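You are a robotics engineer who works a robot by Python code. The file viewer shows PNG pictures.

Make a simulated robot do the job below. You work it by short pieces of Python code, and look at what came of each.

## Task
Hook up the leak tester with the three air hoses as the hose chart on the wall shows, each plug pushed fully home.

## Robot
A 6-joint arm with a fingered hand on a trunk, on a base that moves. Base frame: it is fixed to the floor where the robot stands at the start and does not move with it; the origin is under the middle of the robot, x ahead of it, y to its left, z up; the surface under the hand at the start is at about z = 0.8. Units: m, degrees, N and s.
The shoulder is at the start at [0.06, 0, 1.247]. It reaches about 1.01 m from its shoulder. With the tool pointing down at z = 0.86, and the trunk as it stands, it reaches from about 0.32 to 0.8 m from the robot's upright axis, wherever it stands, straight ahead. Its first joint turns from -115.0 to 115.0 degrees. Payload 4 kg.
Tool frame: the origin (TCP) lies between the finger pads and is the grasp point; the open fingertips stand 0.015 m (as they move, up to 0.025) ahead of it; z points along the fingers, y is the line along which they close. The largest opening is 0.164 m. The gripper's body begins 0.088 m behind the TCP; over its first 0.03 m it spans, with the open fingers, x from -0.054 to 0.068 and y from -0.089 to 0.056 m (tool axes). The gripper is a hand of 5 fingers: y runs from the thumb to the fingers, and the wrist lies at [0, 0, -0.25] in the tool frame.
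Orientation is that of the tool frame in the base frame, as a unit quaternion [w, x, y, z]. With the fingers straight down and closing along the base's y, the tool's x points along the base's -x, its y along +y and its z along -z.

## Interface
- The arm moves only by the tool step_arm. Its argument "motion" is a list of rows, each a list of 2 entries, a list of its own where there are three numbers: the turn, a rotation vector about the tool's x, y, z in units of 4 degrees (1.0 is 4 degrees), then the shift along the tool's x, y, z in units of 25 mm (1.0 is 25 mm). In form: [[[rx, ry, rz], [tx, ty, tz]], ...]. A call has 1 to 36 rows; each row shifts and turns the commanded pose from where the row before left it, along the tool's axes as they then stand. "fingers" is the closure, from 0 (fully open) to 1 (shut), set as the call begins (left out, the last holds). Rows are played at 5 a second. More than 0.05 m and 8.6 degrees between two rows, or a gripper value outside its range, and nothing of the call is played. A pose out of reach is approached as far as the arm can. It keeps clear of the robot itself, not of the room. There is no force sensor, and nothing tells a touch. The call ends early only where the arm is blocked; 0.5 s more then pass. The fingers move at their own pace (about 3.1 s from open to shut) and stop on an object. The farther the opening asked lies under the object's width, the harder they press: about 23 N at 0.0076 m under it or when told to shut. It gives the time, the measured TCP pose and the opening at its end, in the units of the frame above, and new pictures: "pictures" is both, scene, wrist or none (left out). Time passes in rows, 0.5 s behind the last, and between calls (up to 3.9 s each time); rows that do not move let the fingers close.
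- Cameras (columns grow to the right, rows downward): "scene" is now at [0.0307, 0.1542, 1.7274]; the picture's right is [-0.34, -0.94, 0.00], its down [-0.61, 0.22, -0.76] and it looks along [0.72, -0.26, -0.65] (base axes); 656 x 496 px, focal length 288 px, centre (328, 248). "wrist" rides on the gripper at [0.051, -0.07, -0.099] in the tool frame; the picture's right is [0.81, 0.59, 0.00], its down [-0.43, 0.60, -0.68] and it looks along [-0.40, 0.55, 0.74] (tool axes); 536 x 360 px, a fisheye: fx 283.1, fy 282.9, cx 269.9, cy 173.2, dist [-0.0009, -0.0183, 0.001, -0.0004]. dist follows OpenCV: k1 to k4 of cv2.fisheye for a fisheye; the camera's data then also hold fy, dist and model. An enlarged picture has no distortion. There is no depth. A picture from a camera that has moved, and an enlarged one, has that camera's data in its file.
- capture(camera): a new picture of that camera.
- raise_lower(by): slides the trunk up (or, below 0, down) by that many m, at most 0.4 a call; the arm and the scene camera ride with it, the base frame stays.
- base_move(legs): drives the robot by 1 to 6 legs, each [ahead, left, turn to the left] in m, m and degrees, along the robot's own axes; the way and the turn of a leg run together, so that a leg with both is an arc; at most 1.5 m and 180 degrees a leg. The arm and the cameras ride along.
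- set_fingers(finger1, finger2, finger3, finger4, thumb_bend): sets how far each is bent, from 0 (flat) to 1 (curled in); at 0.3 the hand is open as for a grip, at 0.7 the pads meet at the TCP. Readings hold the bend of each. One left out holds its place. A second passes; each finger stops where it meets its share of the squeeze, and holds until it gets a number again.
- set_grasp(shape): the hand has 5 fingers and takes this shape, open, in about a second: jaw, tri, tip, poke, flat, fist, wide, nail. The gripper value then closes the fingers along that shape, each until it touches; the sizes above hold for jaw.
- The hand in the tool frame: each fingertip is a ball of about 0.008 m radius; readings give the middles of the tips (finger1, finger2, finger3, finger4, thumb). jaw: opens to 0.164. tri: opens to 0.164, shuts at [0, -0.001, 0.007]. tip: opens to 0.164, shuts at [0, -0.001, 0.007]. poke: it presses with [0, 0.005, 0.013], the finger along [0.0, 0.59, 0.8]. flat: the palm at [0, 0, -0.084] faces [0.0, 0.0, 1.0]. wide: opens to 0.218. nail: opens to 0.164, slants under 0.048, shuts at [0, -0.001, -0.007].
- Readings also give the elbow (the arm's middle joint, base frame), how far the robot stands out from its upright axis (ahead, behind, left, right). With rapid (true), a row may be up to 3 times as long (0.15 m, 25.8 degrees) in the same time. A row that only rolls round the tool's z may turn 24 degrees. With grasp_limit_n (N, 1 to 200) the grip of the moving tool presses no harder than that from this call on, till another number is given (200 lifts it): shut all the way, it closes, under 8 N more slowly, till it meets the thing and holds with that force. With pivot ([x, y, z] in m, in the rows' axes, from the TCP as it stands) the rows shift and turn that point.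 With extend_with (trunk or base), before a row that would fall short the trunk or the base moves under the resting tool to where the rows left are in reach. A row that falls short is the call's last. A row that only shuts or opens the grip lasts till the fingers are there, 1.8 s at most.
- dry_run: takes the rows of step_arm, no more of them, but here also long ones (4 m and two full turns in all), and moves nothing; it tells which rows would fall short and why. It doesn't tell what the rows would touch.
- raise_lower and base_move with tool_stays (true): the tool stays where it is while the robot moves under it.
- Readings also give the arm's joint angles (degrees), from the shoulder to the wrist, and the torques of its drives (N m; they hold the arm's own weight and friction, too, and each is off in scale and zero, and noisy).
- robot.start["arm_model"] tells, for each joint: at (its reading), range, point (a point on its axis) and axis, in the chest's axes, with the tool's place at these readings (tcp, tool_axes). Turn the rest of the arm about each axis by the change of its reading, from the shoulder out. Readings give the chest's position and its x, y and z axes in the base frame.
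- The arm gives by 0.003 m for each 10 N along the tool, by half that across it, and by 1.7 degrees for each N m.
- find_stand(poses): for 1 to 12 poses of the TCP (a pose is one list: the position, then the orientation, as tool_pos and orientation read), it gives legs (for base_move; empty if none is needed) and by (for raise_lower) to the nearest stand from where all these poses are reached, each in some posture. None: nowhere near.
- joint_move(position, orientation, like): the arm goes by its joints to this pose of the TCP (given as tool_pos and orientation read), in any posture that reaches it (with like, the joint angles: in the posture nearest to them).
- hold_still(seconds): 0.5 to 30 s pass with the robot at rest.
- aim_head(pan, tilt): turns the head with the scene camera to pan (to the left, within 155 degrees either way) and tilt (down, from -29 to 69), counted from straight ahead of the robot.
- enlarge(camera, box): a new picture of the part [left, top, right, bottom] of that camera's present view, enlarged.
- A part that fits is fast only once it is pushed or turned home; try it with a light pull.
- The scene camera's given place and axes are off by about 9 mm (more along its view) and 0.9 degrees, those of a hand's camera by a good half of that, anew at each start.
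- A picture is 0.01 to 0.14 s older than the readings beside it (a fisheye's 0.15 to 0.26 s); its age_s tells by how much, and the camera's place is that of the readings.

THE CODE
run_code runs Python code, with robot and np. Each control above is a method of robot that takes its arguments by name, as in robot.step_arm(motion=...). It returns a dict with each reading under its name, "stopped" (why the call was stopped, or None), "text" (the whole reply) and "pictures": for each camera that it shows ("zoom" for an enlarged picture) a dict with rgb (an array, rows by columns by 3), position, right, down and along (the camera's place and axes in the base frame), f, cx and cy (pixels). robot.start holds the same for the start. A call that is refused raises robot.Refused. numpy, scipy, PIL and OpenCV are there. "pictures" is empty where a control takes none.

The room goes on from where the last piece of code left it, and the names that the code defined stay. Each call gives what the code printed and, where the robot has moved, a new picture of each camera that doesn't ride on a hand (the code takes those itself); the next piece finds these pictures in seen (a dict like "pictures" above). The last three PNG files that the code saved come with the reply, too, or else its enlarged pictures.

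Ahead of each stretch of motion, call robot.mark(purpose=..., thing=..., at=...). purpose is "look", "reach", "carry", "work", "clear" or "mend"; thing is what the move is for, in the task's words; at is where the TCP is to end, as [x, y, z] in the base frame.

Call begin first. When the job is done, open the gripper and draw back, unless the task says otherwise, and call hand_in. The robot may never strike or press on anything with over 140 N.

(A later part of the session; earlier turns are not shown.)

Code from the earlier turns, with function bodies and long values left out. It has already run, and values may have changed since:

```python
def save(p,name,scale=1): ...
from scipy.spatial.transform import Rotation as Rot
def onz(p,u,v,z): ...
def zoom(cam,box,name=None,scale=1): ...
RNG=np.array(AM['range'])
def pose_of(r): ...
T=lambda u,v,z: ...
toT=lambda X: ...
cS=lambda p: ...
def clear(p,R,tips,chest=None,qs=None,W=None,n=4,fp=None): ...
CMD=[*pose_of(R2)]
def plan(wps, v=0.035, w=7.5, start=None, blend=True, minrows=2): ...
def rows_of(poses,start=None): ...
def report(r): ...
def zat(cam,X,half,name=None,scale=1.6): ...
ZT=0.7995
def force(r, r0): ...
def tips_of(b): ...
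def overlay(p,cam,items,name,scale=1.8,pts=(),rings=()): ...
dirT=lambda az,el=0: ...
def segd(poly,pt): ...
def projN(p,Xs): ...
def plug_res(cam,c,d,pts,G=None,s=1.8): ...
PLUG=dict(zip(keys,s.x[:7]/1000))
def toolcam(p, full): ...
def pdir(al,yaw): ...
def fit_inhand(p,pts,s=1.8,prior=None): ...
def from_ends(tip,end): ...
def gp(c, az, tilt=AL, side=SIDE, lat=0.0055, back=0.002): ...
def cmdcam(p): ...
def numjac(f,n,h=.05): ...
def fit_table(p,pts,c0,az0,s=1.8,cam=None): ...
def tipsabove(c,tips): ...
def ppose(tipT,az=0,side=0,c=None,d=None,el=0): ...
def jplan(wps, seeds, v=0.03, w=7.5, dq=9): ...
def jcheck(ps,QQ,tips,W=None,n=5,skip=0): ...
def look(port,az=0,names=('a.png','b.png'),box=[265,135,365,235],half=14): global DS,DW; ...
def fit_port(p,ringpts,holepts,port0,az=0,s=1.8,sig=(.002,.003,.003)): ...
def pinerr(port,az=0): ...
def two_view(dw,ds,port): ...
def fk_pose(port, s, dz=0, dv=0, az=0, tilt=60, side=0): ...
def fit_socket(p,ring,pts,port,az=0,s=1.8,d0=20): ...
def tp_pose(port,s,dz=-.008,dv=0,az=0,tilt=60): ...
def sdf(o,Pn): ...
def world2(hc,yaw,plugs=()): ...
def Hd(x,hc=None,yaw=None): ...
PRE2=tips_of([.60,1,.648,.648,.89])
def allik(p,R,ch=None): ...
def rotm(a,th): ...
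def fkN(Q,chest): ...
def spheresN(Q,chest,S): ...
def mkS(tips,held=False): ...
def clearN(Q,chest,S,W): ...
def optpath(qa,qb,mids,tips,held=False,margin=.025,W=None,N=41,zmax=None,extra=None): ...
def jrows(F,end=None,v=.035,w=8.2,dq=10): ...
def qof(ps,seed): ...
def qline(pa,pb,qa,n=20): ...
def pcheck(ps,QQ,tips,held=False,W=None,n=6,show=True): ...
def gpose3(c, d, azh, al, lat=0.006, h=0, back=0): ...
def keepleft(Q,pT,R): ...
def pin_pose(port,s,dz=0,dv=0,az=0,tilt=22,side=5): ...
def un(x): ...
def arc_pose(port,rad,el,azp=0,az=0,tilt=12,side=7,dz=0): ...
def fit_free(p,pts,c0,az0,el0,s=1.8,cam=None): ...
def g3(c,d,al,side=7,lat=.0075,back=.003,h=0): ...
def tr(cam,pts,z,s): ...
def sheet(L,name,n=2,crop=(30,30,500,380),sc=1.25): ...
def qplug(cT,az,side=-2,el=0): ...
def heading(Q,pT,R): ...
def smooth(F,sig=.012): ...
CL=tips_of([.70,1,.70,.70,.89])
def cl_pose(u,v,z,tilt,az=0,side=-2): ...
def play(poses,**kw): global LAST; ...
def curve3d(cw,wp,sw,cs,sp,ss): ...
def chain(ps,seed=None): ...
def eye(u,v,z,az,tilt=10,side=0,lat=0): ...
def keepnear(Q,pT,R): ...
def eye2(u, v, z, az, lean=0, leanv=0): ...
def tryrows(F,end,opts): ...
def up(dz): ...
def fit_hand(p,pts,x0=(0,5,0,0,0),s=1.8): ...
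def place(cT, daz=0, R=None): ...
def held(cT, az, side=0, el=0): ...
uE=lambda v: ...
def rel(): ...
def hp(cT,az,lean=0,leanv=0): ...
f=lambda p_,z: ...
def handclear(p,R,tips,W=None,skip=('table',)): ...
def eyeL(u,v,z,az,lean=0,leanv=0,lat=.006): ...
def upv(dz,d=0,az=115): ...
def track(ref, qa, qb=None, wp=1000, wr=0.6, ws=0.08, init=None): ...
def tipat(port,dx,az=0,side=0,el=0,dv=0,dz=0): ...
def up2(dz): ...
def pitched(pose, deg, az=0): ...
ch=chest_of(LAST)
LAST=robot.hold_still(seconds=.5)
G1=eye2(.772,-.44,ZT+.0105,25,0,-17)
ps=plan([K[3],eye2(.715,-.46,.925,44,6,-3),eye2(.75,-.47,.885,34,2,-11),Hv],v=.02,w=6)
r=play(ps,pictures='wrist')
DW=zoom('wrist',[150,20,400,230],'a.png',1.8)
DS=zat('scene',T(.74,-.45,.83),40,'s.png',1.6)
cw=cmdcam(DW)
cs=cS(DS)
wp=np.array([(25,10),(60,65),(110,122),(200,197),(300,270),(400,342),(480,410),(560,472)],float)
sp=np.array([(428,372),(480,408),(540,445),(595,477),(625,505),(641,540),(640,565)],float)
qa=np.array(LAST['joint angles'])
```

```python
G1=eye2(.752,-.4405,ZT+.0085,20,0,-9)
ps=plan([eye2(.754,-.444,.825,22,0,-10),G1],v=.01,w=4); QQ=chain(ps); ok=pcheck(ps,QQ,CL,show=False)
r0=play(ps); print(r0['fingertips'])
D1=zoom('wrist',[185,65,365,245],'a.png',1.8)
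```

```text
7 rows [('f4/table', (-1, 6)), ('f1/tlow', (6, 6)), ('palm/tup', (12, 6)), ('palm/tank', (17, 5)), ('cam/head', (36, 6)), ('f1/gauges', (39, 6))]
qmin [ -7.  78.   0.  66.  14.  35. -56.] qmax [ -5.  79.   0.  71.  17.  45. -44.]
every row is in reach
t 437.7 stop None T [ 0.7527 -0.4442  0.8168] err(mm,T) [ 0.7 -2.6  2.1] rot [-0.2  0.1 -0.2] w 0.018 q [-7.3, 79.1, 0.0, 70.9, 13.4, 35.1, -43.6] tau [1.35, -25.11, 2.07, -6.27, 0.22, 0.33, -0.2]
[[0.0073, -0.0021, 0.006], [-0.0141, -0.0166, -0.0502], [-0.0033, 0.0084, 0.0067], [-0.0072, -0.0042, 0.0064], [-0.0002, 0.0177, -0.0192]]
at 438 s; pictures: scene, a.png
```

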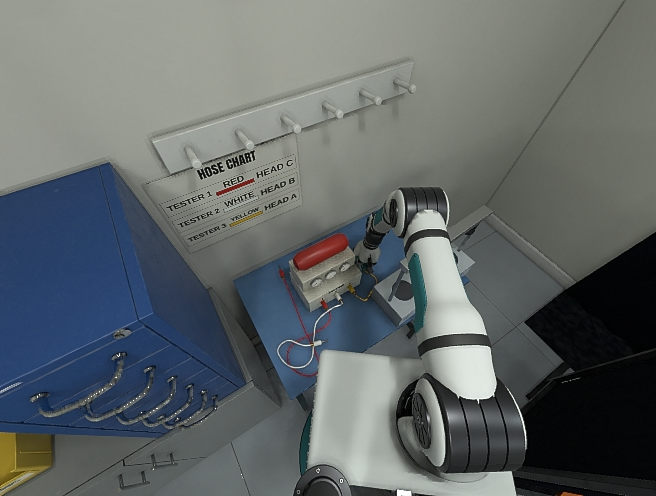

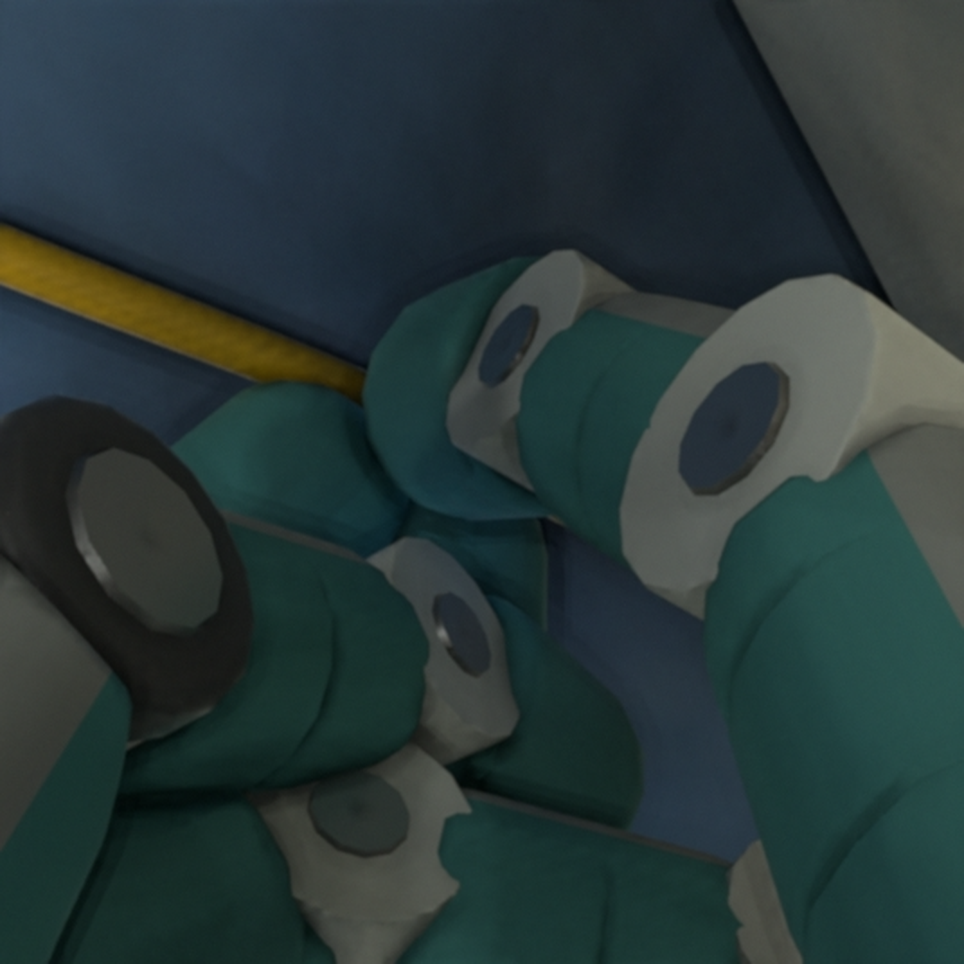

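```python
pm,Rm=pose_of(r0); sv=list(CMD); CMD[:]=[pm,Rm]; cw=cmdcam(D1); CMD[:]=sv
a,b=[toT(onz(cw,*((np.array(p_)+.5)/1.8-.5),ZT+.0025)) for p_ in [(0,255),(300,362)]]; d=(b-a)/np.linalg.norm(b-a); nrm=np.array([-d[1],d[0],0])
for i in(0,2,3):
    t=toT(pm+Rm@np.array(r0['fingertips'][i])); print(i+1,'lat',round((t-a)@nrm*1000,1),'h',round((t[2]-ZT)*1000,1))
D=[eye2(.751,-.47,ZT+.008,27,0,-4),eye2(.748,-.52,ZT+.008,36,0,0),eye2(.745,-.565,ZT+.008,45,0,0)]
ps=plan(D,v=.014,w=4); QQ=chain(ps); ok=pcheck(ps,QQ,CL,show=False)
```

```text
1 lat 3.0 h 12.5
3 lat -11.1 h 10.2
4 lat -8.7 h 9.9
11 rows [('f4/table', (-1, 0)), ('f1/tlow', (10, 0)), ('cam/head', (13, 10)), ('palm/tup', (14, 0)), ('palm/tank', (19, 0)), ('cam/discA', (39, 6))]
qmin [ -7.  80.   0.  58.   0.  33. -64.] qmax [ -1.  84.   0.  70.  13.  37. -44.]
every row is in reach
at 438 s; pictures: scene
```

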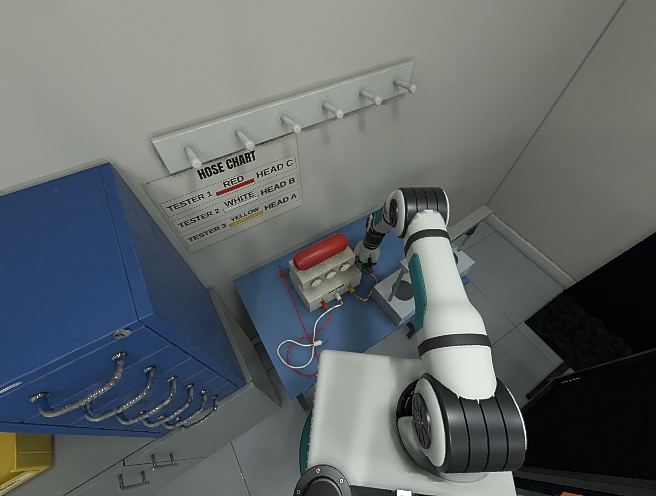

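```python
CG=tips_of([.66,1,.68,.68,.89])
G2=eye2(.728,-.4505,ZT+.0088,27,0,-1)
A=[eye2(.742,-.444,ZT+.0145,23,0,-6),eye2(.729,-.450,ZT+.013,27,0,-1.5),G2]
ps=plan(A,v=.008,w=3); QQ=chain(ps); ok=pcheck(ps,QQ,CG,show=False)
D=[eye2(.733,-.48,ZT+.0088,27,0,0),eye2(.755,-.52,ZT+.0088,27,0,0),eye2(.77,-.56,ZT+.0088,27,0,0)]
ps2=plan(D,v=.013,w=4,start=G2); print(clear(*D[0],CG,ch,QQ[-1],n=5)[2],clear(*D[2],CG,ch,QQ[-1],n=5)[2])
if ok:
    LAST=robot.set_fingers(finger1=.66,finger3=.68,finger4=.68)
    r0=play(ps); print(r0['fingertips'])
    D1=zoom('wrist',[185,65,365,245],'a.png',1.8)
    pm,Rm=pose_of(r0); print([toT(pm+Rm@np.array(r0['fingertips'][i])).round(4).tolist() for i in(0,2,3)])
```

```text
7 rows [('f1/tlow', (-2, 0)), ('f4/table', (0, 0)), ('palm/tup', (7, 4)), ('cam/head', (15, 6)), ('palm/tank', (16, 1)), ('palm/gauges', (32, 6))]
qmin [ -9.  75.   0.  71.   2.  25. -44.] qmax [ -8.  79.   0.  79.  13.  35. -40.]
every row is in reach
[('f4/table', 1), ('f3/table', 1), ('f1/table', 1), ('cam/head', 15), ('f5/table', 31)] [('f4/table', 1), ('f3/table', 1), ('f1/table', 1), ('f5/table', 31), ('cam/head', 36)]
t 440.6 stop None T [ 0.7294 -0.452   0.8153] err(mm,T) [ 1.4 -1.4  0.2] rot [-0.5 -0.2 -0.3] w 0.0241 q [-8.4, 75.3, 0.0, 80.1, 1.4, 24.6, -39.2] tau [0.83, -26.68, 2.06, -5.92, 0.07, 0.1, -0.22]
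[[0.0161, -0.0055, 0.0071], [-0.014, -0.017, -0.0515], [-0.0067, 0.0092, 0.0058], [-0.0123, -0.0038, 0.0074], [-0.0003, 0.0183, -0.0212]]
[[0.7215, -0.4369, 0.8083], [0.7395, -0.4572, 0.8095], [0.7275, -0.4647, 0.8078]]
at 441 s; pictures: scene, a.png
```

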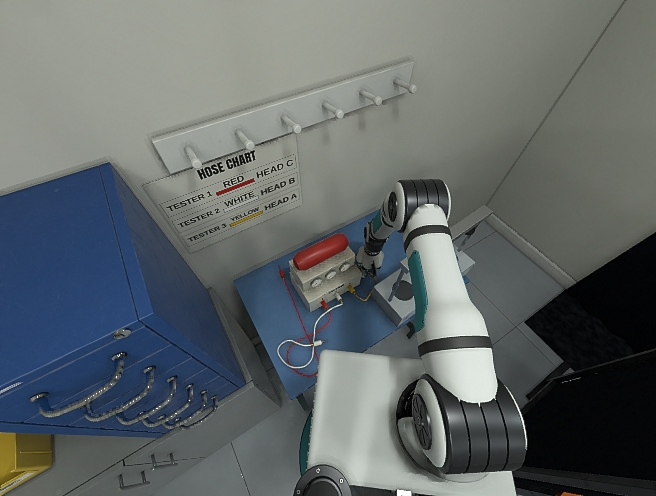

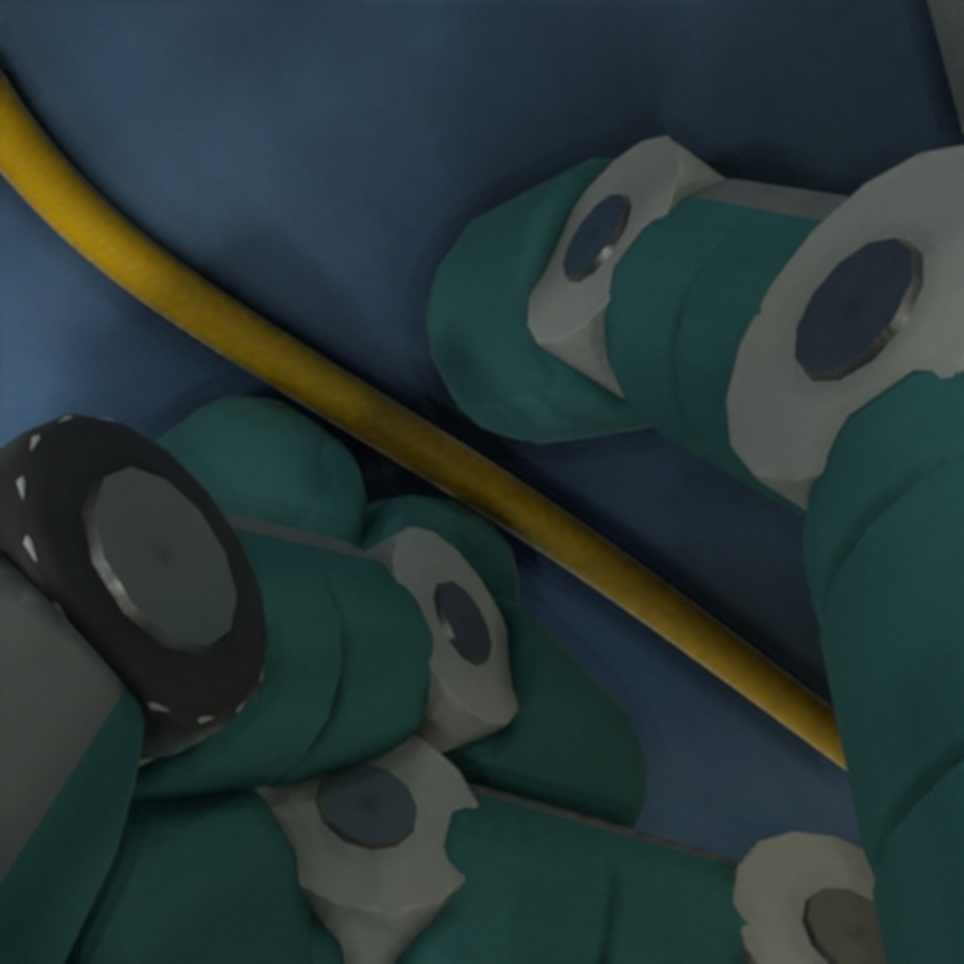

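```python
D=[eye2(.733,-.485,ZT+.009,27,0,0),eye2(.755,-.53,ZT+.009,27,0,0),eye2(.772,-.572,ZT+.009,27,0,0)]
ps2=plan(D,v=.013,w=4)
robot.mark(purpose='work',thing='yellow hose: draw its free plug away from the tester',at=D[-1][0].tolist())
r=play(ps2,pictures='wrist'); save(r['pictures']['wrist'],'w.png',2); print(r['fingertips'])
DS=zat('scene',T(.76,-.48,.81),40,'s.png',1.6)
```

```text
t 443.7 stop None T [ 0.7702 -0.5719  0.8201] err(mm,T) [-1.8  0.1  4.8] rot [ 0.5  0.7 -0.4] w 0.0336 q [-1.3, 88.1, 0.0, 49.0, 0.1, 43.5, -45.0] tau [5.03, -28.53, 2.06, -11.72, -1.0, -2.46, -0.39]
[[0.0268, -0.0085, 0.011], [-0.014, -0.017, -0.0515], [-0.0067, 0.0092, 0.0058], [-0.0123, -0.0038, 0.0074], [-0.0003, 0.0181, -0.0186]]
at 444 s; pictures: scene, w.png, s.png
```

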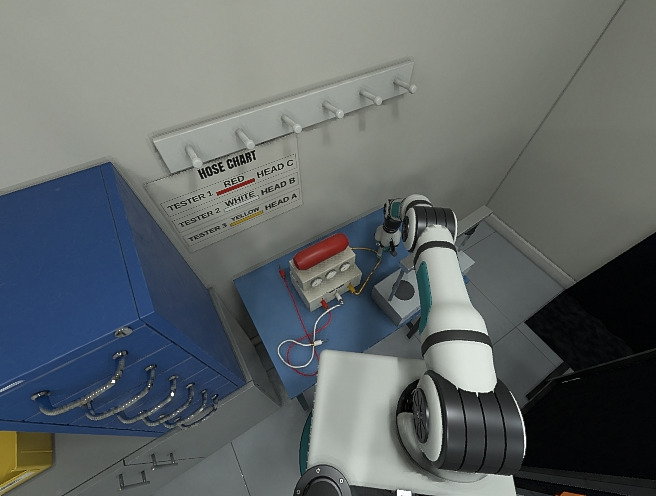

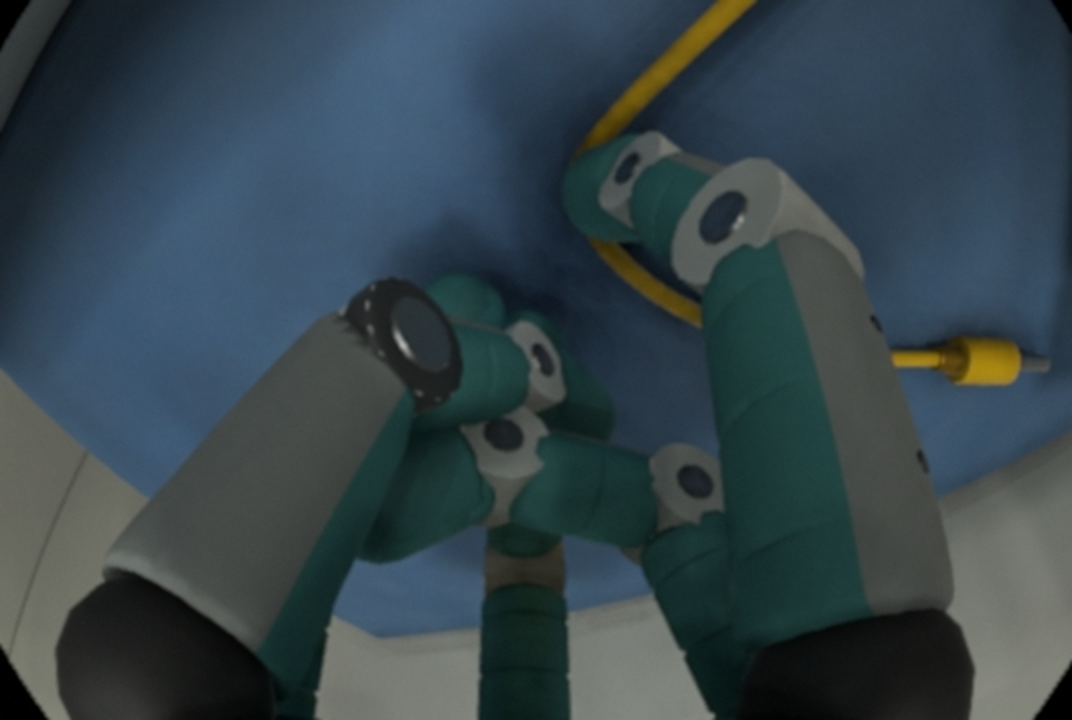

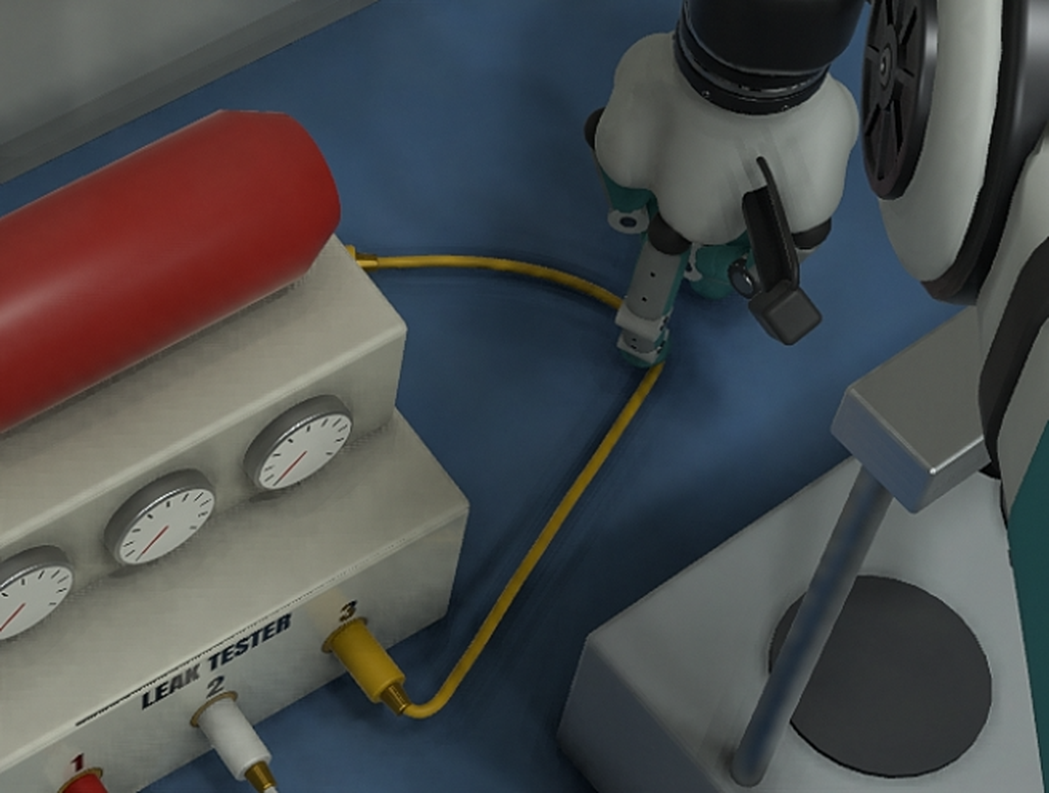

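```python
print(force(r,r0))
pm,Rm=pose_of(r); sv=list(CMD); CMD[:]=[pm,Rm]
D1=zoom('wrist',[440,135,536,225],'a.png',1.8); cwY=cmdcam(D1); CMD[:]=sv
```

```text
[  5.  -11.5  -4.2]
at 444 s; pictures: a.png
```

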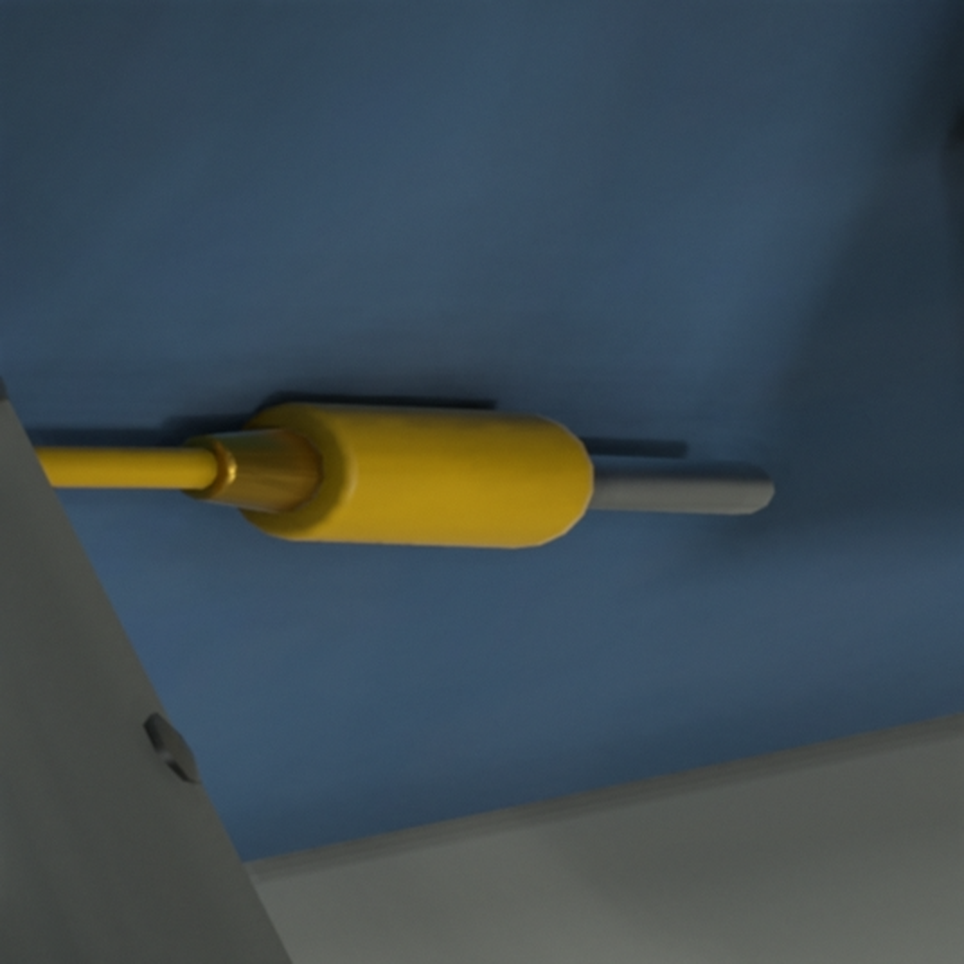

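```python
pts=dict(bar=[(300,403),(420,409),(535,417),(580,440),(594,485),(578,522),(520,548),(410,545),(290,540),(258,527),(262,413)],pin=[(620,459),(700,462),(750,465),(774,490),(748,513),(680,512),(610,510)],fer=[(205,436),(270,430),(200,499),(270,513)])
cY1,aY1=fit_table(D1,pts,(.84,-.44),45,cam=cwY)
overlay(D1,cwY,[(T(*cY1,ZT+PLUG['br']),dirT(aY1))],'a.png')
qa=np.array(LAST['joint angles'])
for da,sd in((0,0),(-10,0),(0,-5)):
    print(clear(*gp((*cY1,ZT+.0104),aY1+da,tilt=2,side=sd,lat=.007,back=.002),PRE2,ch,qa,n=7))
cs=cS(DS); print([toT(onz(cs,*((np.array(p_)+.5)/1.6-.5),ZT+.003))[:2].round(3).tolist() for p_ in [(380,263),(450,260),(520,267),(580,283),(618,303),(657,368)]])
```

```text
table fit [ 861.9 -448.2   59.4] maxres 1.8
(array([-13.4626,  93.6975,   0.    ,  37.5817,   2.6944,  48.4877,
       -67.4246]), np.float64(5.656144762913851e-07), [('f4/table', 2), ('f1/table', 2), ('f3/table', 3), ('palm/tup', 12), ('palm/tank', 17), ('f1/tlow', 20), ('f2/tlow', 23)])
(array([-13.3934,  93.0798,   0.    ,  38.8588,   2.6449,  47.4878,
       -57.4896]), np.float64(9.6990338441983e-08), [('f4/table', 2), ('f1/table', 2), ('f3/table', 3), ('palm/tup', 12), ('f1/tlow', 13), ('palm/tank', 17), ('f1/tup', 22)])
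(array([-13.679 ,  88.3973,   0.    ,  48.8453,   2.3714,  37.5425,
       -67.3271]), np.float64(4.138436173330692e-08), [('f1/table', 0), ('f4/table', 4), ('f3/table', 5), ('palm/tup', 7), ('palm/tank', 11), ('f2/tlow', 16), ('wrist/tank', 16)])
[[0.853, -0.471], [0.838, -0.498], [0.819, -0.522], [0.799, -0.539], [0.782, -0.547], [0.747, -0.541]]
at 444 s; pictures: a.png
```

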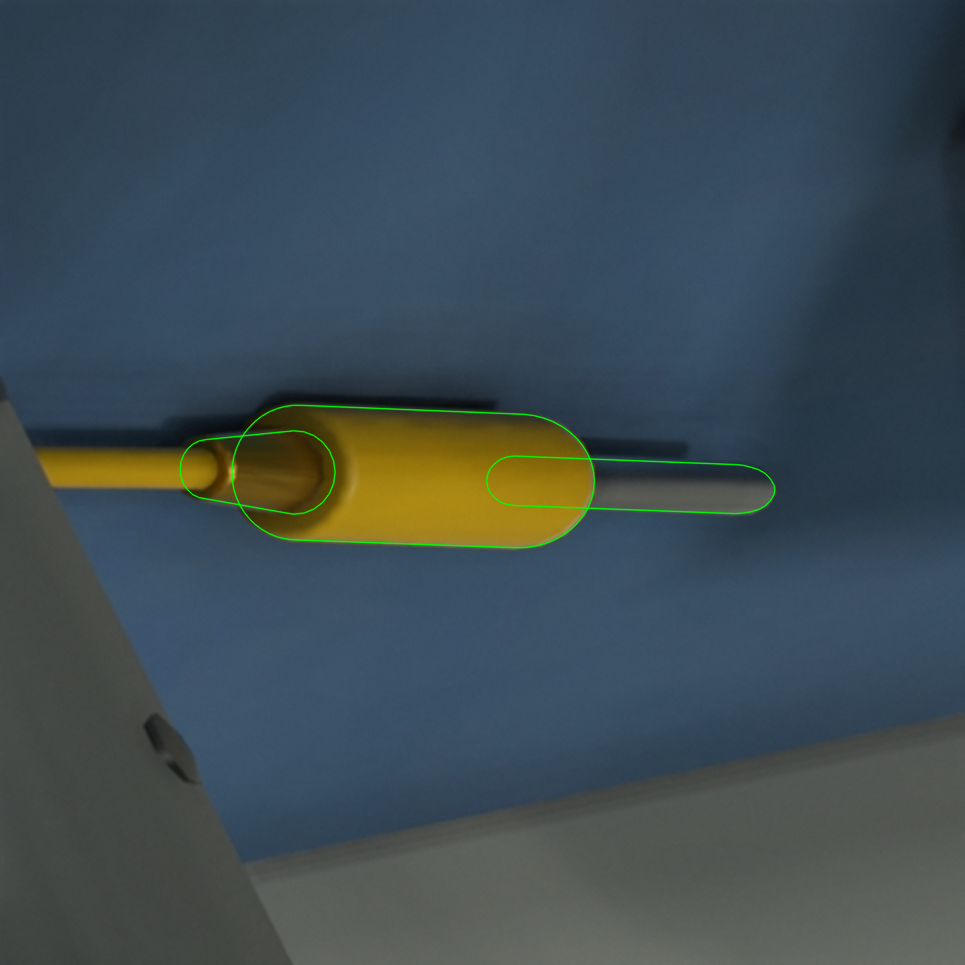

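```python
print(RNG)
PA=np.array([.485,-.444,.838]); PB=np.array([.4887,-.504,.838]); PCc=np.array([.4926,-.564,.838])
def reach(ps_):
    t=robot.dry_run(motion=rows_of([ps_]))['text']; return t.split('\n')[0][:150]
tests={'set':gp((.497,-.31,ZT+.0104),-85,tilt=2,side=0,lat=.007),
 'edge+':gp((.482,-.32,ZT+.005),-90,tilt=2,side=13,lat=.007),'edge-':gp((.482,-.32,ZT+.005),-90,tilt=2,side=-13,lat=.007),
 'A1':gp(PA-[.055,0,0],3,tilt=2,side=0,lat=.007),'A2':pin_pose(PA,.056,az=3,side=0),'B2':pin_pose(PB,.056,az=3,side=0),'C2':pin_pose(PCc,.056,az=3,side=0),
 'Wb':gp((.56,-.13,ZT+.0104),-85,tilt=-10,side=0,lat=.007)}
for k,g in tests.items(): print(k,toT(-g[1][:,2]).round(2),allik(*g),reach(g))
```

```text
[[-112.  112.]
 [ -18.  155.]
 [   0.    0.]
 [   2.  147.]
 [-164.  164.]
 [ -81.   81.]
 [-172.  172.]]
set [-0.    0.03  1.  ] [array([-12.,  67.,   0., 128.,   6., -16.,  72.])] would fall short: row 1 (row 1: the arm can't take that pose from this posture; short by 0.125 m and 36.0 degrees; another posture of the arm reaches 
edge+ [-0.22  0.03  0.97] [array([ -2.,  72.,   0., 132., -10., -36.,  81.])] would fall short: row 1 (row 1: joint 4 at its end (1 is at the shoulder); short by 0.021 m and 6.0 degrees; another posture of the arm reaches the la
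edge- [0.22 0.03 0.97] [array([-14.,  68.,   0., 121., -72.,   7., 157.]), array([-14.,  68.,   0., 121., 108.,  -7., -23.])] every row is in reach
A1 [-0.03 -0.    1.  ] [array([ 19.,  62.,   0., 125., -13.,  -8., -28.])] would fall short: row 1 (row 1: the arm can't take that pose from this posture; short by 0.076 m and 5.0 degrees; another posture of the arm reaches t
A2 [-0.37 -0.02  0.93] [array([ 34.,  66.,   0., 128., -50., -28.,   9.]), array([  34.,   66.,    0.,  128.,  130.,   28., -171.])] every row is in reach
B2 [-0.37 -0.02  0.93] [array([ 37.,  65.,   0., 120., -67., -23.,  25.]), array([  37.,   65.,    0.,  120.,  113.,   23., -155.])] every row is in reach
C2 [-0.37 -0.02  0.93] [array([ 39.,  66.,   0., 111., -88., -22.,  45.]), array([  39.,   66.,    0.,  111.,   92.,   22., -135.])] every row is in reach
Wb [ 0.02 -0.17  0.98] [array([-39.,  67.,   0., 122., -50., -13., 154.]), array([-39.,  67.,   0., 122., 130.,  13., -26.])] every row is in reach
at 444 s; pictures: scene
```

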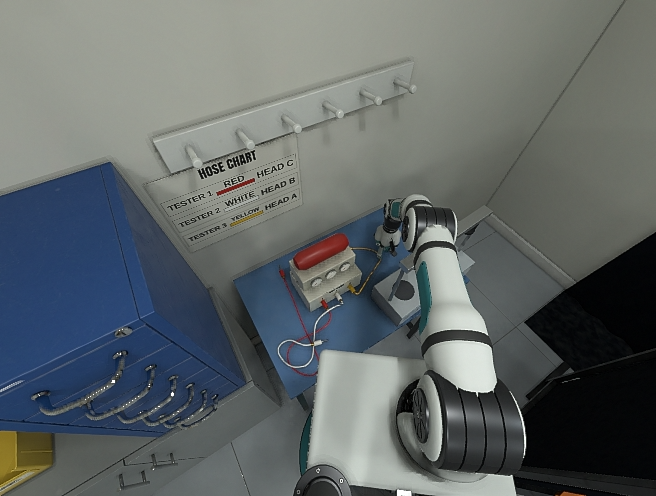

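```python
gY=gp((*cY1,ZT+.0104),aY1,tilt=2,side=0,lat=.007,back=.002)
hov=(gY[0]+[0,0,.017],gY[1])
ps=plan([eye2(.772,-.566,ZT+.024,29),eye2(.825,-.515,ZT+.032,48),hov],v=.02,w=6); QQ=chain(ps); ok=pcheck(ps,QQ,PRE2,show=False)
if ok:
    robot.mark(purpose='reach',thing='yellow hose, free plug',at=gY[0].tolist())
    LAST=robot.set_fingers(finger1=.59,finger3=.645,finger4=.645); print(LAST['bend'])
    r=play(ps); print(r['bend'],r['fingertips'])
    D1=zoom('wrist',[205,45,365,205]); overlay(D1,cmdcam(D1),[(T(*cY1,ZT+PLUG['br']),dirT(aY1))],'a.png')
    DS=zat('scene',T(.74,-.45,.81),42,'s.png',1.6)
```

```text
11 rows [('f1/table', (6, 0)), ('palm/tup', (12, 10)), ('palm/tank', (14, 10)), ('f1/tlow', (20, 10)), ('cam/head', (40, 0)), ('fore/bar', (62, 0))]
qmin [-14.  86.   0.  41.   0.  42. -67.] qmax [ -2.  91.   0.  51.   3.  48. -46.]
every row is in reach
[0.54, 1.0, 0.64, 0.64, 0.89]
t 447.5 stop None T [ 0.8677 -0.4564  0.8336] err(mm,T) [ 0.9 -2.8 -0.1] rot [-0.3  0.1 -0.1] w 0.0401 q [-13.5, 90.0, 0.0, 42.1, 2.3, 47.5, -67.0] tau [0.99, -29.93, 2.13, -9.0, 0.07, 0.08, -0.22]
[0.54, 1.0, 0.64, 0.64, 0.89] [[0.0382, -0.0126, 0.0079], [-0.014, -0.017, -0.0515], [-0.0124, 0.0158, 0.0062], [-0.0184, -0.0061, 0.0062], [0.0001, 0.0165, -0.0179]]
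at 447 s; pictures: scene, a.png, s.png
```

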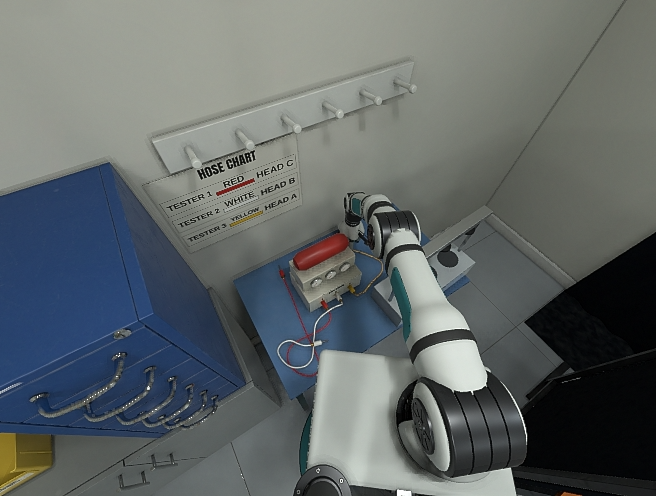

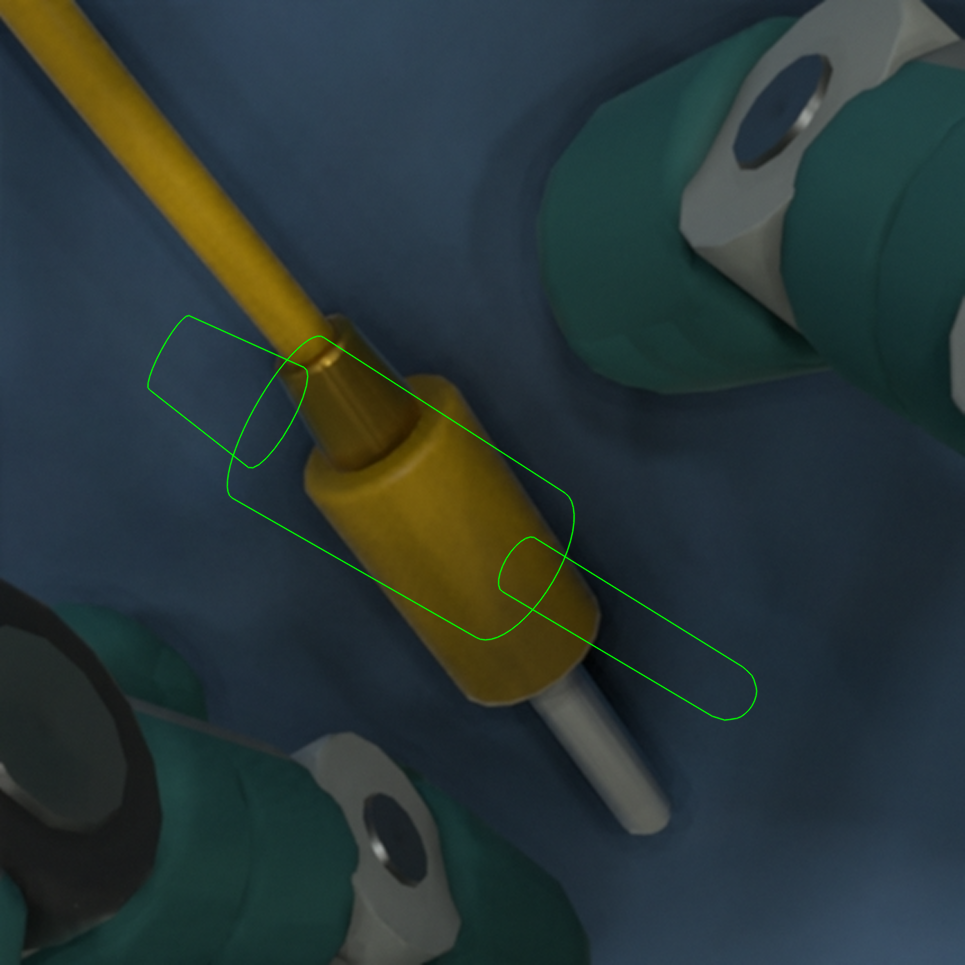

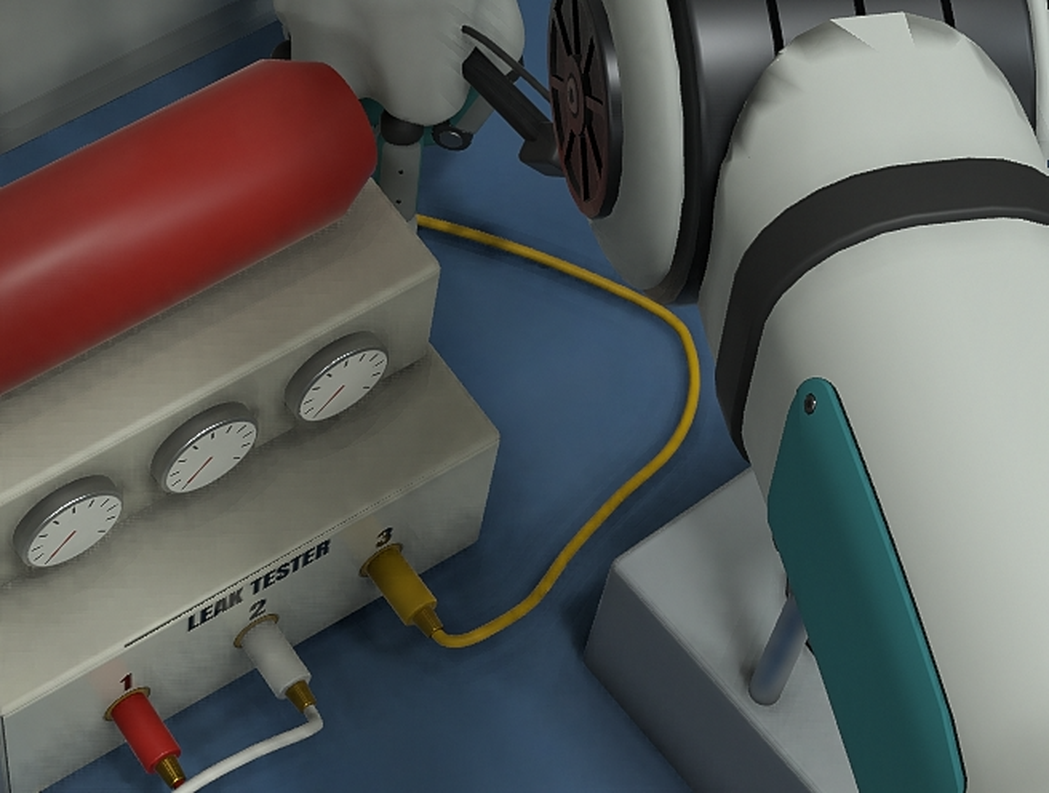

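```python
pts=dict(bar=[(440,378),(490,445),(560,545),(598,605),(585,660),(530,697),(480,703),(400,605),(330,520),(305,480)],pin=[(600,695),(640,760),(668,812),(648,834),(620,825),(580,770),(545,718)],fer=[(345,320),(385,360),(285,378),(310,425)])
cY1,aY1=fit_table(D1,pts,(.865,-.447),30)
overlay(D1,cmdcam(D1),[(T(*cY1,ZT+PLUG['br']),dirT(aY1))],'a.png')
qa=np.array(LAST['joint angles'])
for da,sd in((0,0),(8,0),(15,0)):
    print(clear(*gp((*cY1,ZT+.0104),aY1+da,tilt=2,side=sd,lat=.007,back=.002),PRE2,ch,qa,n=7)[2])
```

```text
table fit [ 867.2 -442.5   37. ] maxres 2.3
[('f1/tlow', -1), ('f4/table', 2), ('f1/table', 2), ('f3/table', 3), ('f1/tup', 9), ('palm/tup', 11), ('cam/tup', 12)]
[('f4/table', 2), ('f1/table', 2), ('f3/table', 3), ('f1/tlow', 4), ('palm/tup', 10), ('f1/tup', 14), ('palm/tank', 17)]
[('f4/table', 2), ('f1/table', 2), ('f3/table', 3), ('palm/tup', 9), ('f1/tlow', 9), ('palm/tank', 15), ('f1/tup', 18)]
at 447 s; pictures: a.png
```

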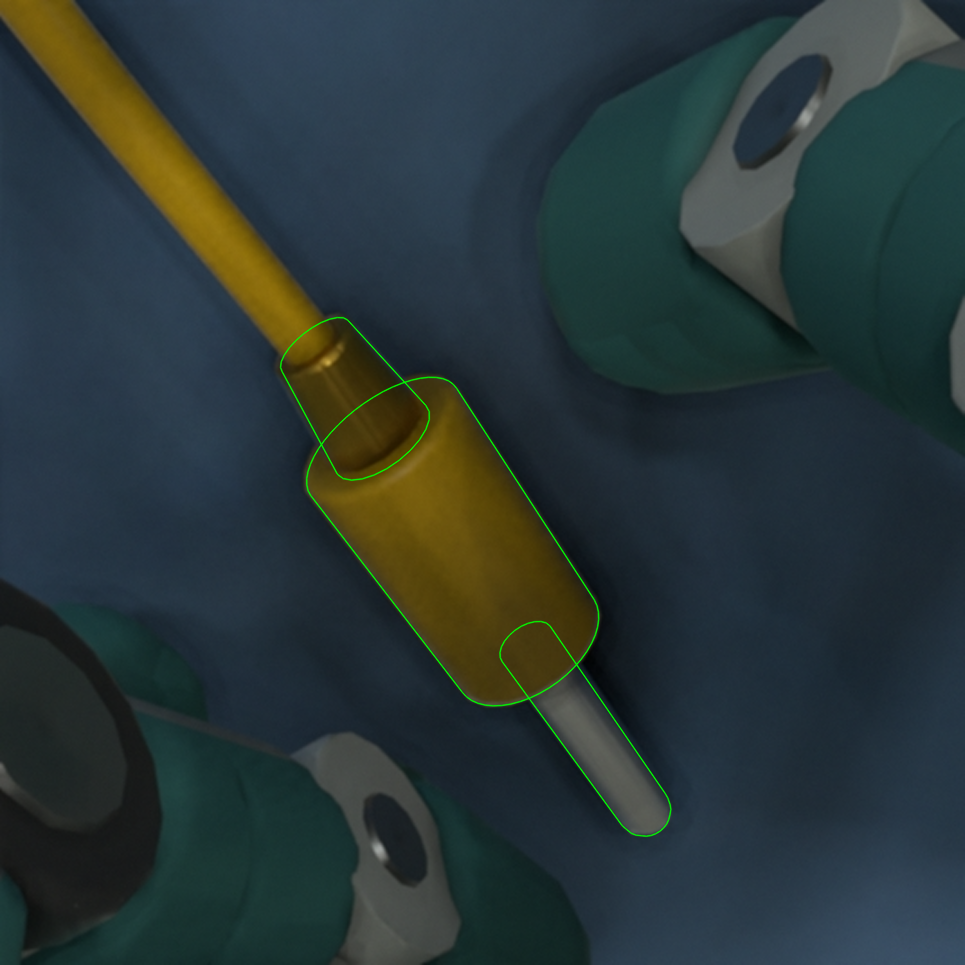

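```python
TP=[np.array(t) for t in LAST['fingertips']]; TP[1]=PRE2[1]; TP[4]=PRE2[4]
def relplug(g,TP,c,d):
    o=[]
    for i in(0,2,3):
        t_=g[0]+g[1]@np.array(TP[i])-c; ax=t_@d; o.append((round(ax*1000,1),round(np.cross(d,t_)[2]*1000,1),round((t_[2]+c[2]-ZT)*1000,1)))
    return o
for az_,lat_ in((45,.010),(48,.012),(52,.012),(55,.012)):
    g=gp((*cY1,ZT+.0104),az_,tilt=2,side=0,lat=lat_,back=.002)
    print(az_,lat_,[c for c in clear(*g,TP,ch,qa,n=7)[2] if 'table' not in c[0]][:3],relplug(g,TP,T(*cY1,ZT+.0078),dirT(aY1)))
print(clear(*CMD,TP,ch,qa,n=4)[2])
```

```text
45 0.01 [('f1/tlow', 2), ('palm/tup', 13), ('f1/tup', 13)] [(np.float64(-6.3), np.float64(29.6), np.float64(9.3)), (np.float64(12.8), np.float64(-25.1), np.float64(11.4)), (np.float64(-9.8), np.float64(-27.2), np.float64(10.6))]
48 0.012 [('f1/tlow', 6), ('palm/tup', 14), ('f1/tup', 16)] [(np.float64(-7.5), np.float64(27.3), np.float64(9.3)), (np.float64(14.5), np.float64(-26.4), np.float64(11.4)), (np.float64(-8.0), np.float64(-29.7), np.float64(10.6))]
52 0.012 [('f1/tlow', 9), ('palm/tup', 13), ('f1/tup', 19)] [(np.float64(-9.4), np.float64(26.7), np.float64(9.3)), (np.float64(16.3), np.float64(-25.3), np.float64(11.4)), (np.float64(-5.9), np.float64(-30.2), np.float64(10.6))]
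55 0.012 [('f1/tlow', 11), ('palm/tup', 13), ('palm/tank', 19)] [(np.float64(-10.7), np.float64(26.2), np.float64(9.3)), (np.float64(17.6), np.float64(-24.5), np.float64(11.4)), (np.float64(-4.3), np.float64(-30.4), np.float64(10.6))]
[('palm/tup', 12), ('palm/tank', 14), ('f1/tlow', 18), ('f1/table', 18)]
at 447 s; pictures: none, as the robot has not moved
```

```python
gY=gp((*cY1,ZT+.0100),48,tilt=2,side=0,lat=.012,back=.003)
ps=plan([((CMD[0]*.3+gY[0]*.7)+[0,0,.003],gY[1]),gY],v=.008,w=5); QQ=chain(ps); ok=pcheck(ps,QQ,TP,show=False)
r0=play(ps)
LAST=robot.set_fingers(finger1=.662,finger3=.69,finger4=.69); print(LAST['bend'],LAST['fingertips']); report(LAST)
LAST=robot.hold_still(seconds=.5); print(LAST['bend'],LAST['fingertips'])
D1=zoom('wrist',[205,85,365,245],'a.png',1.8)
```

```text
6 rows [('f1/table', (1, 5)), ('f1/tlow', (6, 5)), ('palm/tup', (12, 1)), ('palm/tank', (15, 0)), ('f3/wall', (55, 5)), ('cam/gauges', (65, 3))]
qmin [-14.  90.   0.  35.   3.  48. -66.] qmax [-14.  95.   0.  42.   3.  49. -55.]
every row is in reach
t 449.2 stop None T [ 0.8764 -0.4552  0.8172] err(mm,T) [ 2.4 -2.3  0.9] rot [-0.2  0.  -0.2] w 0.04 q [-13.8, 95.0, 0.0, 34.6, 2.4, 49.6, -55.3] tau [1.33, -29.4, 2.1, -9.14, 0.15, 0.06, -0.31]
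[0.6, 1.0, 0.68, 0.68, 0.89] [[0.0239, -0.0079, 0.0098], [-0.0139, -0.0164, -0.0513], [-0.0063, 0.0093, 0.0074], [-0.01, -0.0039, 0.0074], [0.0001, 0.0165, -0.0179]]
t 450.5 stop None T [ 0.8751 -0.4552  0.8192] err(mm,T) [ 1.1 -2.3  2.9] rot [ 0.1  0.2 -0.2] w 0.0299 q [-13.8, 95.1, 0.0, 34.2, 2.5, 50.1, -55.4] tau [1.7, -27.02, 2.08, -9.17, -0.04, -0.39, -0.25]
[0.62, 1.0, 0.68, 0.68, 0.86] [[0.0196, -0.0066, 0.0103], [-0.0144, -0.0184, -0.0525], [-0.0063, 0.0093, 0.0074], [-0.01, -0.0039, 0.0074], [0.0002, 0.0167, -0.0193]]
at 451 s; pictures: scene, a.png
```

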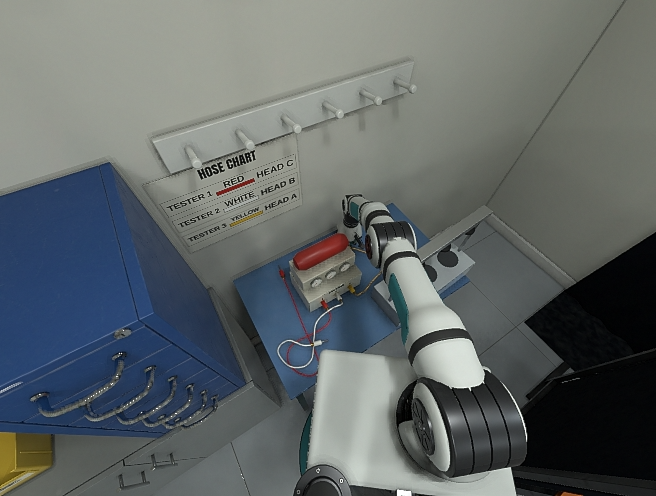

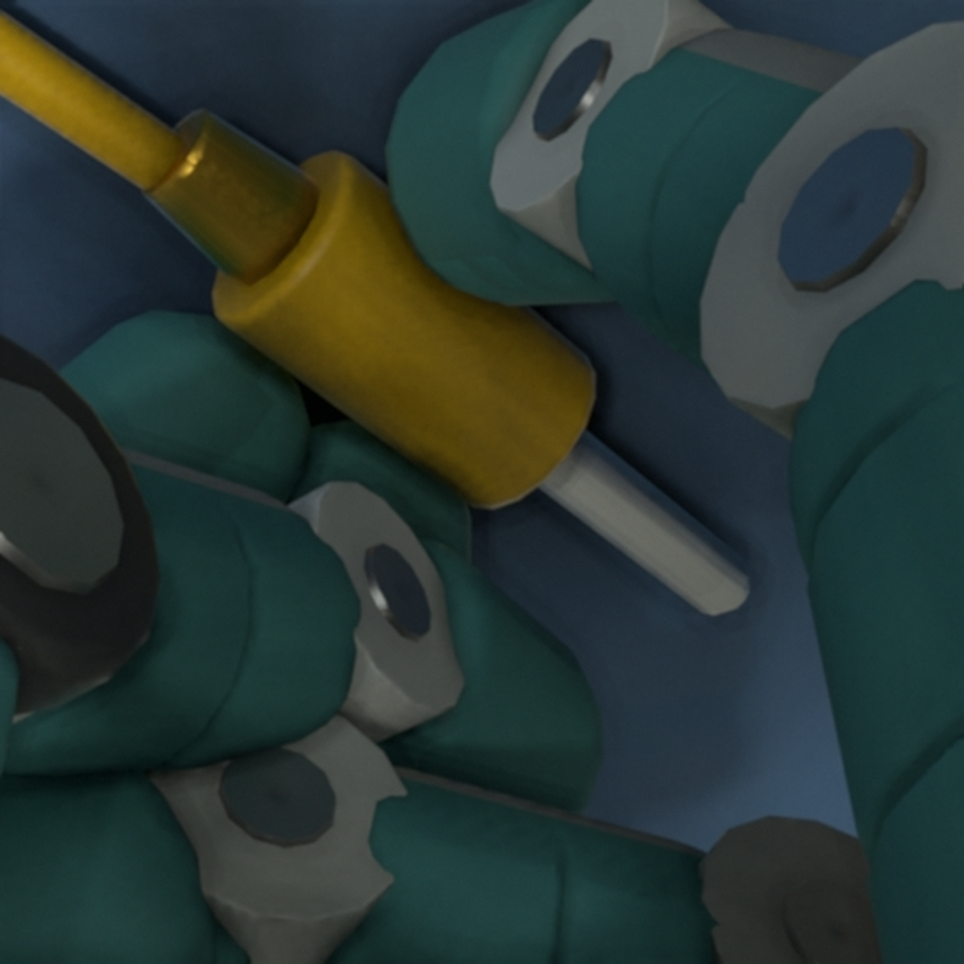

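```python
pts=dict(bar=[(335,151),(365,168),(560,335),(594,370),(592,410),(560,462),(520,498),(490,506),(400,448),(300,383),(222,322),(213,295),(310,160)],pin=[(595,438),(670,503),(745,572),(742,602),(715,615),(640,562),(550,497)],fer=[(210,112),(260,142),(300,168),(150,200),(190,243),(225,274)])
cH,dH,cam=fit_hand(D1,pts,(3,6,3,2,0)); rel()
pm,Rm=pose_of(LAST); print('barrel',toT(pm+Rm@cH),toT(Rm@dH),[toT(pm+Rm@np.array(LAST['fingertips'][i])).round(4).tolist() for i in(0,2,3)])
print(force(LAST,r0))
```

```text
fwd,left,out(mm),alpha,yaw [ 1.   7.8  3.6  2.8 -9.3] sd [0.2 0.2 0.4 0.4 0.2] maxres 2.9
0 axial -3.3 lat 12.3 out 0.0 dist 12.5
2 axial 8.4 lat -15.3 out -3.4 dist 15.9
3 axial -5.2 lat -17.0 out -2.8 dist 17.4
4 axial 15.4 lat -10.3 out -30.5 dist 32.2
barrel [ 0.8712 -0.4495  0.8081] [ 0.7827  0.6222 -0.0168] [[0.8609, -0.4417, 0.8082], [0.8875, -0.4564, 0.8113], [0.8779, -0.4661, 0.8109]]
[ 1.1 -1.  -3.3]
at 451 s; pictures: none, as the robot has not moved
```

```python
def about(pose,cb,az=0,side=0,dz=0,d=None,pitch=0):
    # turn the hand about the point cb: az about the vertical, side about the plug's axis d (wrist to the right >0)
    Rr=Rot.from_euler('z',az,degrees=True).as_matrix()
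    if d is not None: Rr=Rr@Rot.from_rotvec(d*np.radians(side)).as_matrix()@Rot.from_rotvec(np.cross(d,[0,0,1])*np.radians(pitch)).as_matrix()
    return (cb+Rr@(pose[0]-cb)+[0,0,dz],Rr@pose[1])
base=tuple(CMD); cb=base[0]+base[1]@cH; db=base[1]@dH
seq=[about(base,cb,-2*k,.9*k,-.001*k,db) for k in(1,2,3)]; seq+=[about(base,cb,-6,3,-.004,db)]*6
print(clear(*seq[-1],[np.array(t) for t in LAST['fingertips']],ch,qa,n=7)[2])
r=play(seq); print(r['bend'],r['fingertips'],force(r,r0))
D1=zoom('wrist',[205,85,365,245],'a.png',1.8)
```

```text
[('f1/table', -5), ('f4/table', -4), ('f3/table', -3), ('f1/tlow', 17), ('palm/tup', 22), ('f1/tup', 24), ('f5/table', 24)]
t 453.7 stop None T [ 0.875  -0.4575  0.8194] err(mm,T) [ 1.4 -3.6  7.5] rot [-0.4  0.1 -0.2] w 0.0273 q [-13.2, 100.7, 0.0, 23.4, 3.6, 57.6, -50.1] tau [1.48, -22.96, 1.99, -7.66, -0.06, -0.78, -0.26]
[0.63, 1.0, 0.67, 0.67, 0.88] [[0.0183, -0.0066, 0.0099], [-0.014, -0.0166, -0.0507], [-0.0069, 0.01, 0.0073], [-0.0114, -0.0035, 0.0083], [-0.0003, 0.0178, -0.0187]] [  2.8  -1.7 -10.7]
at 454 s; pictures: scene, a.png
```

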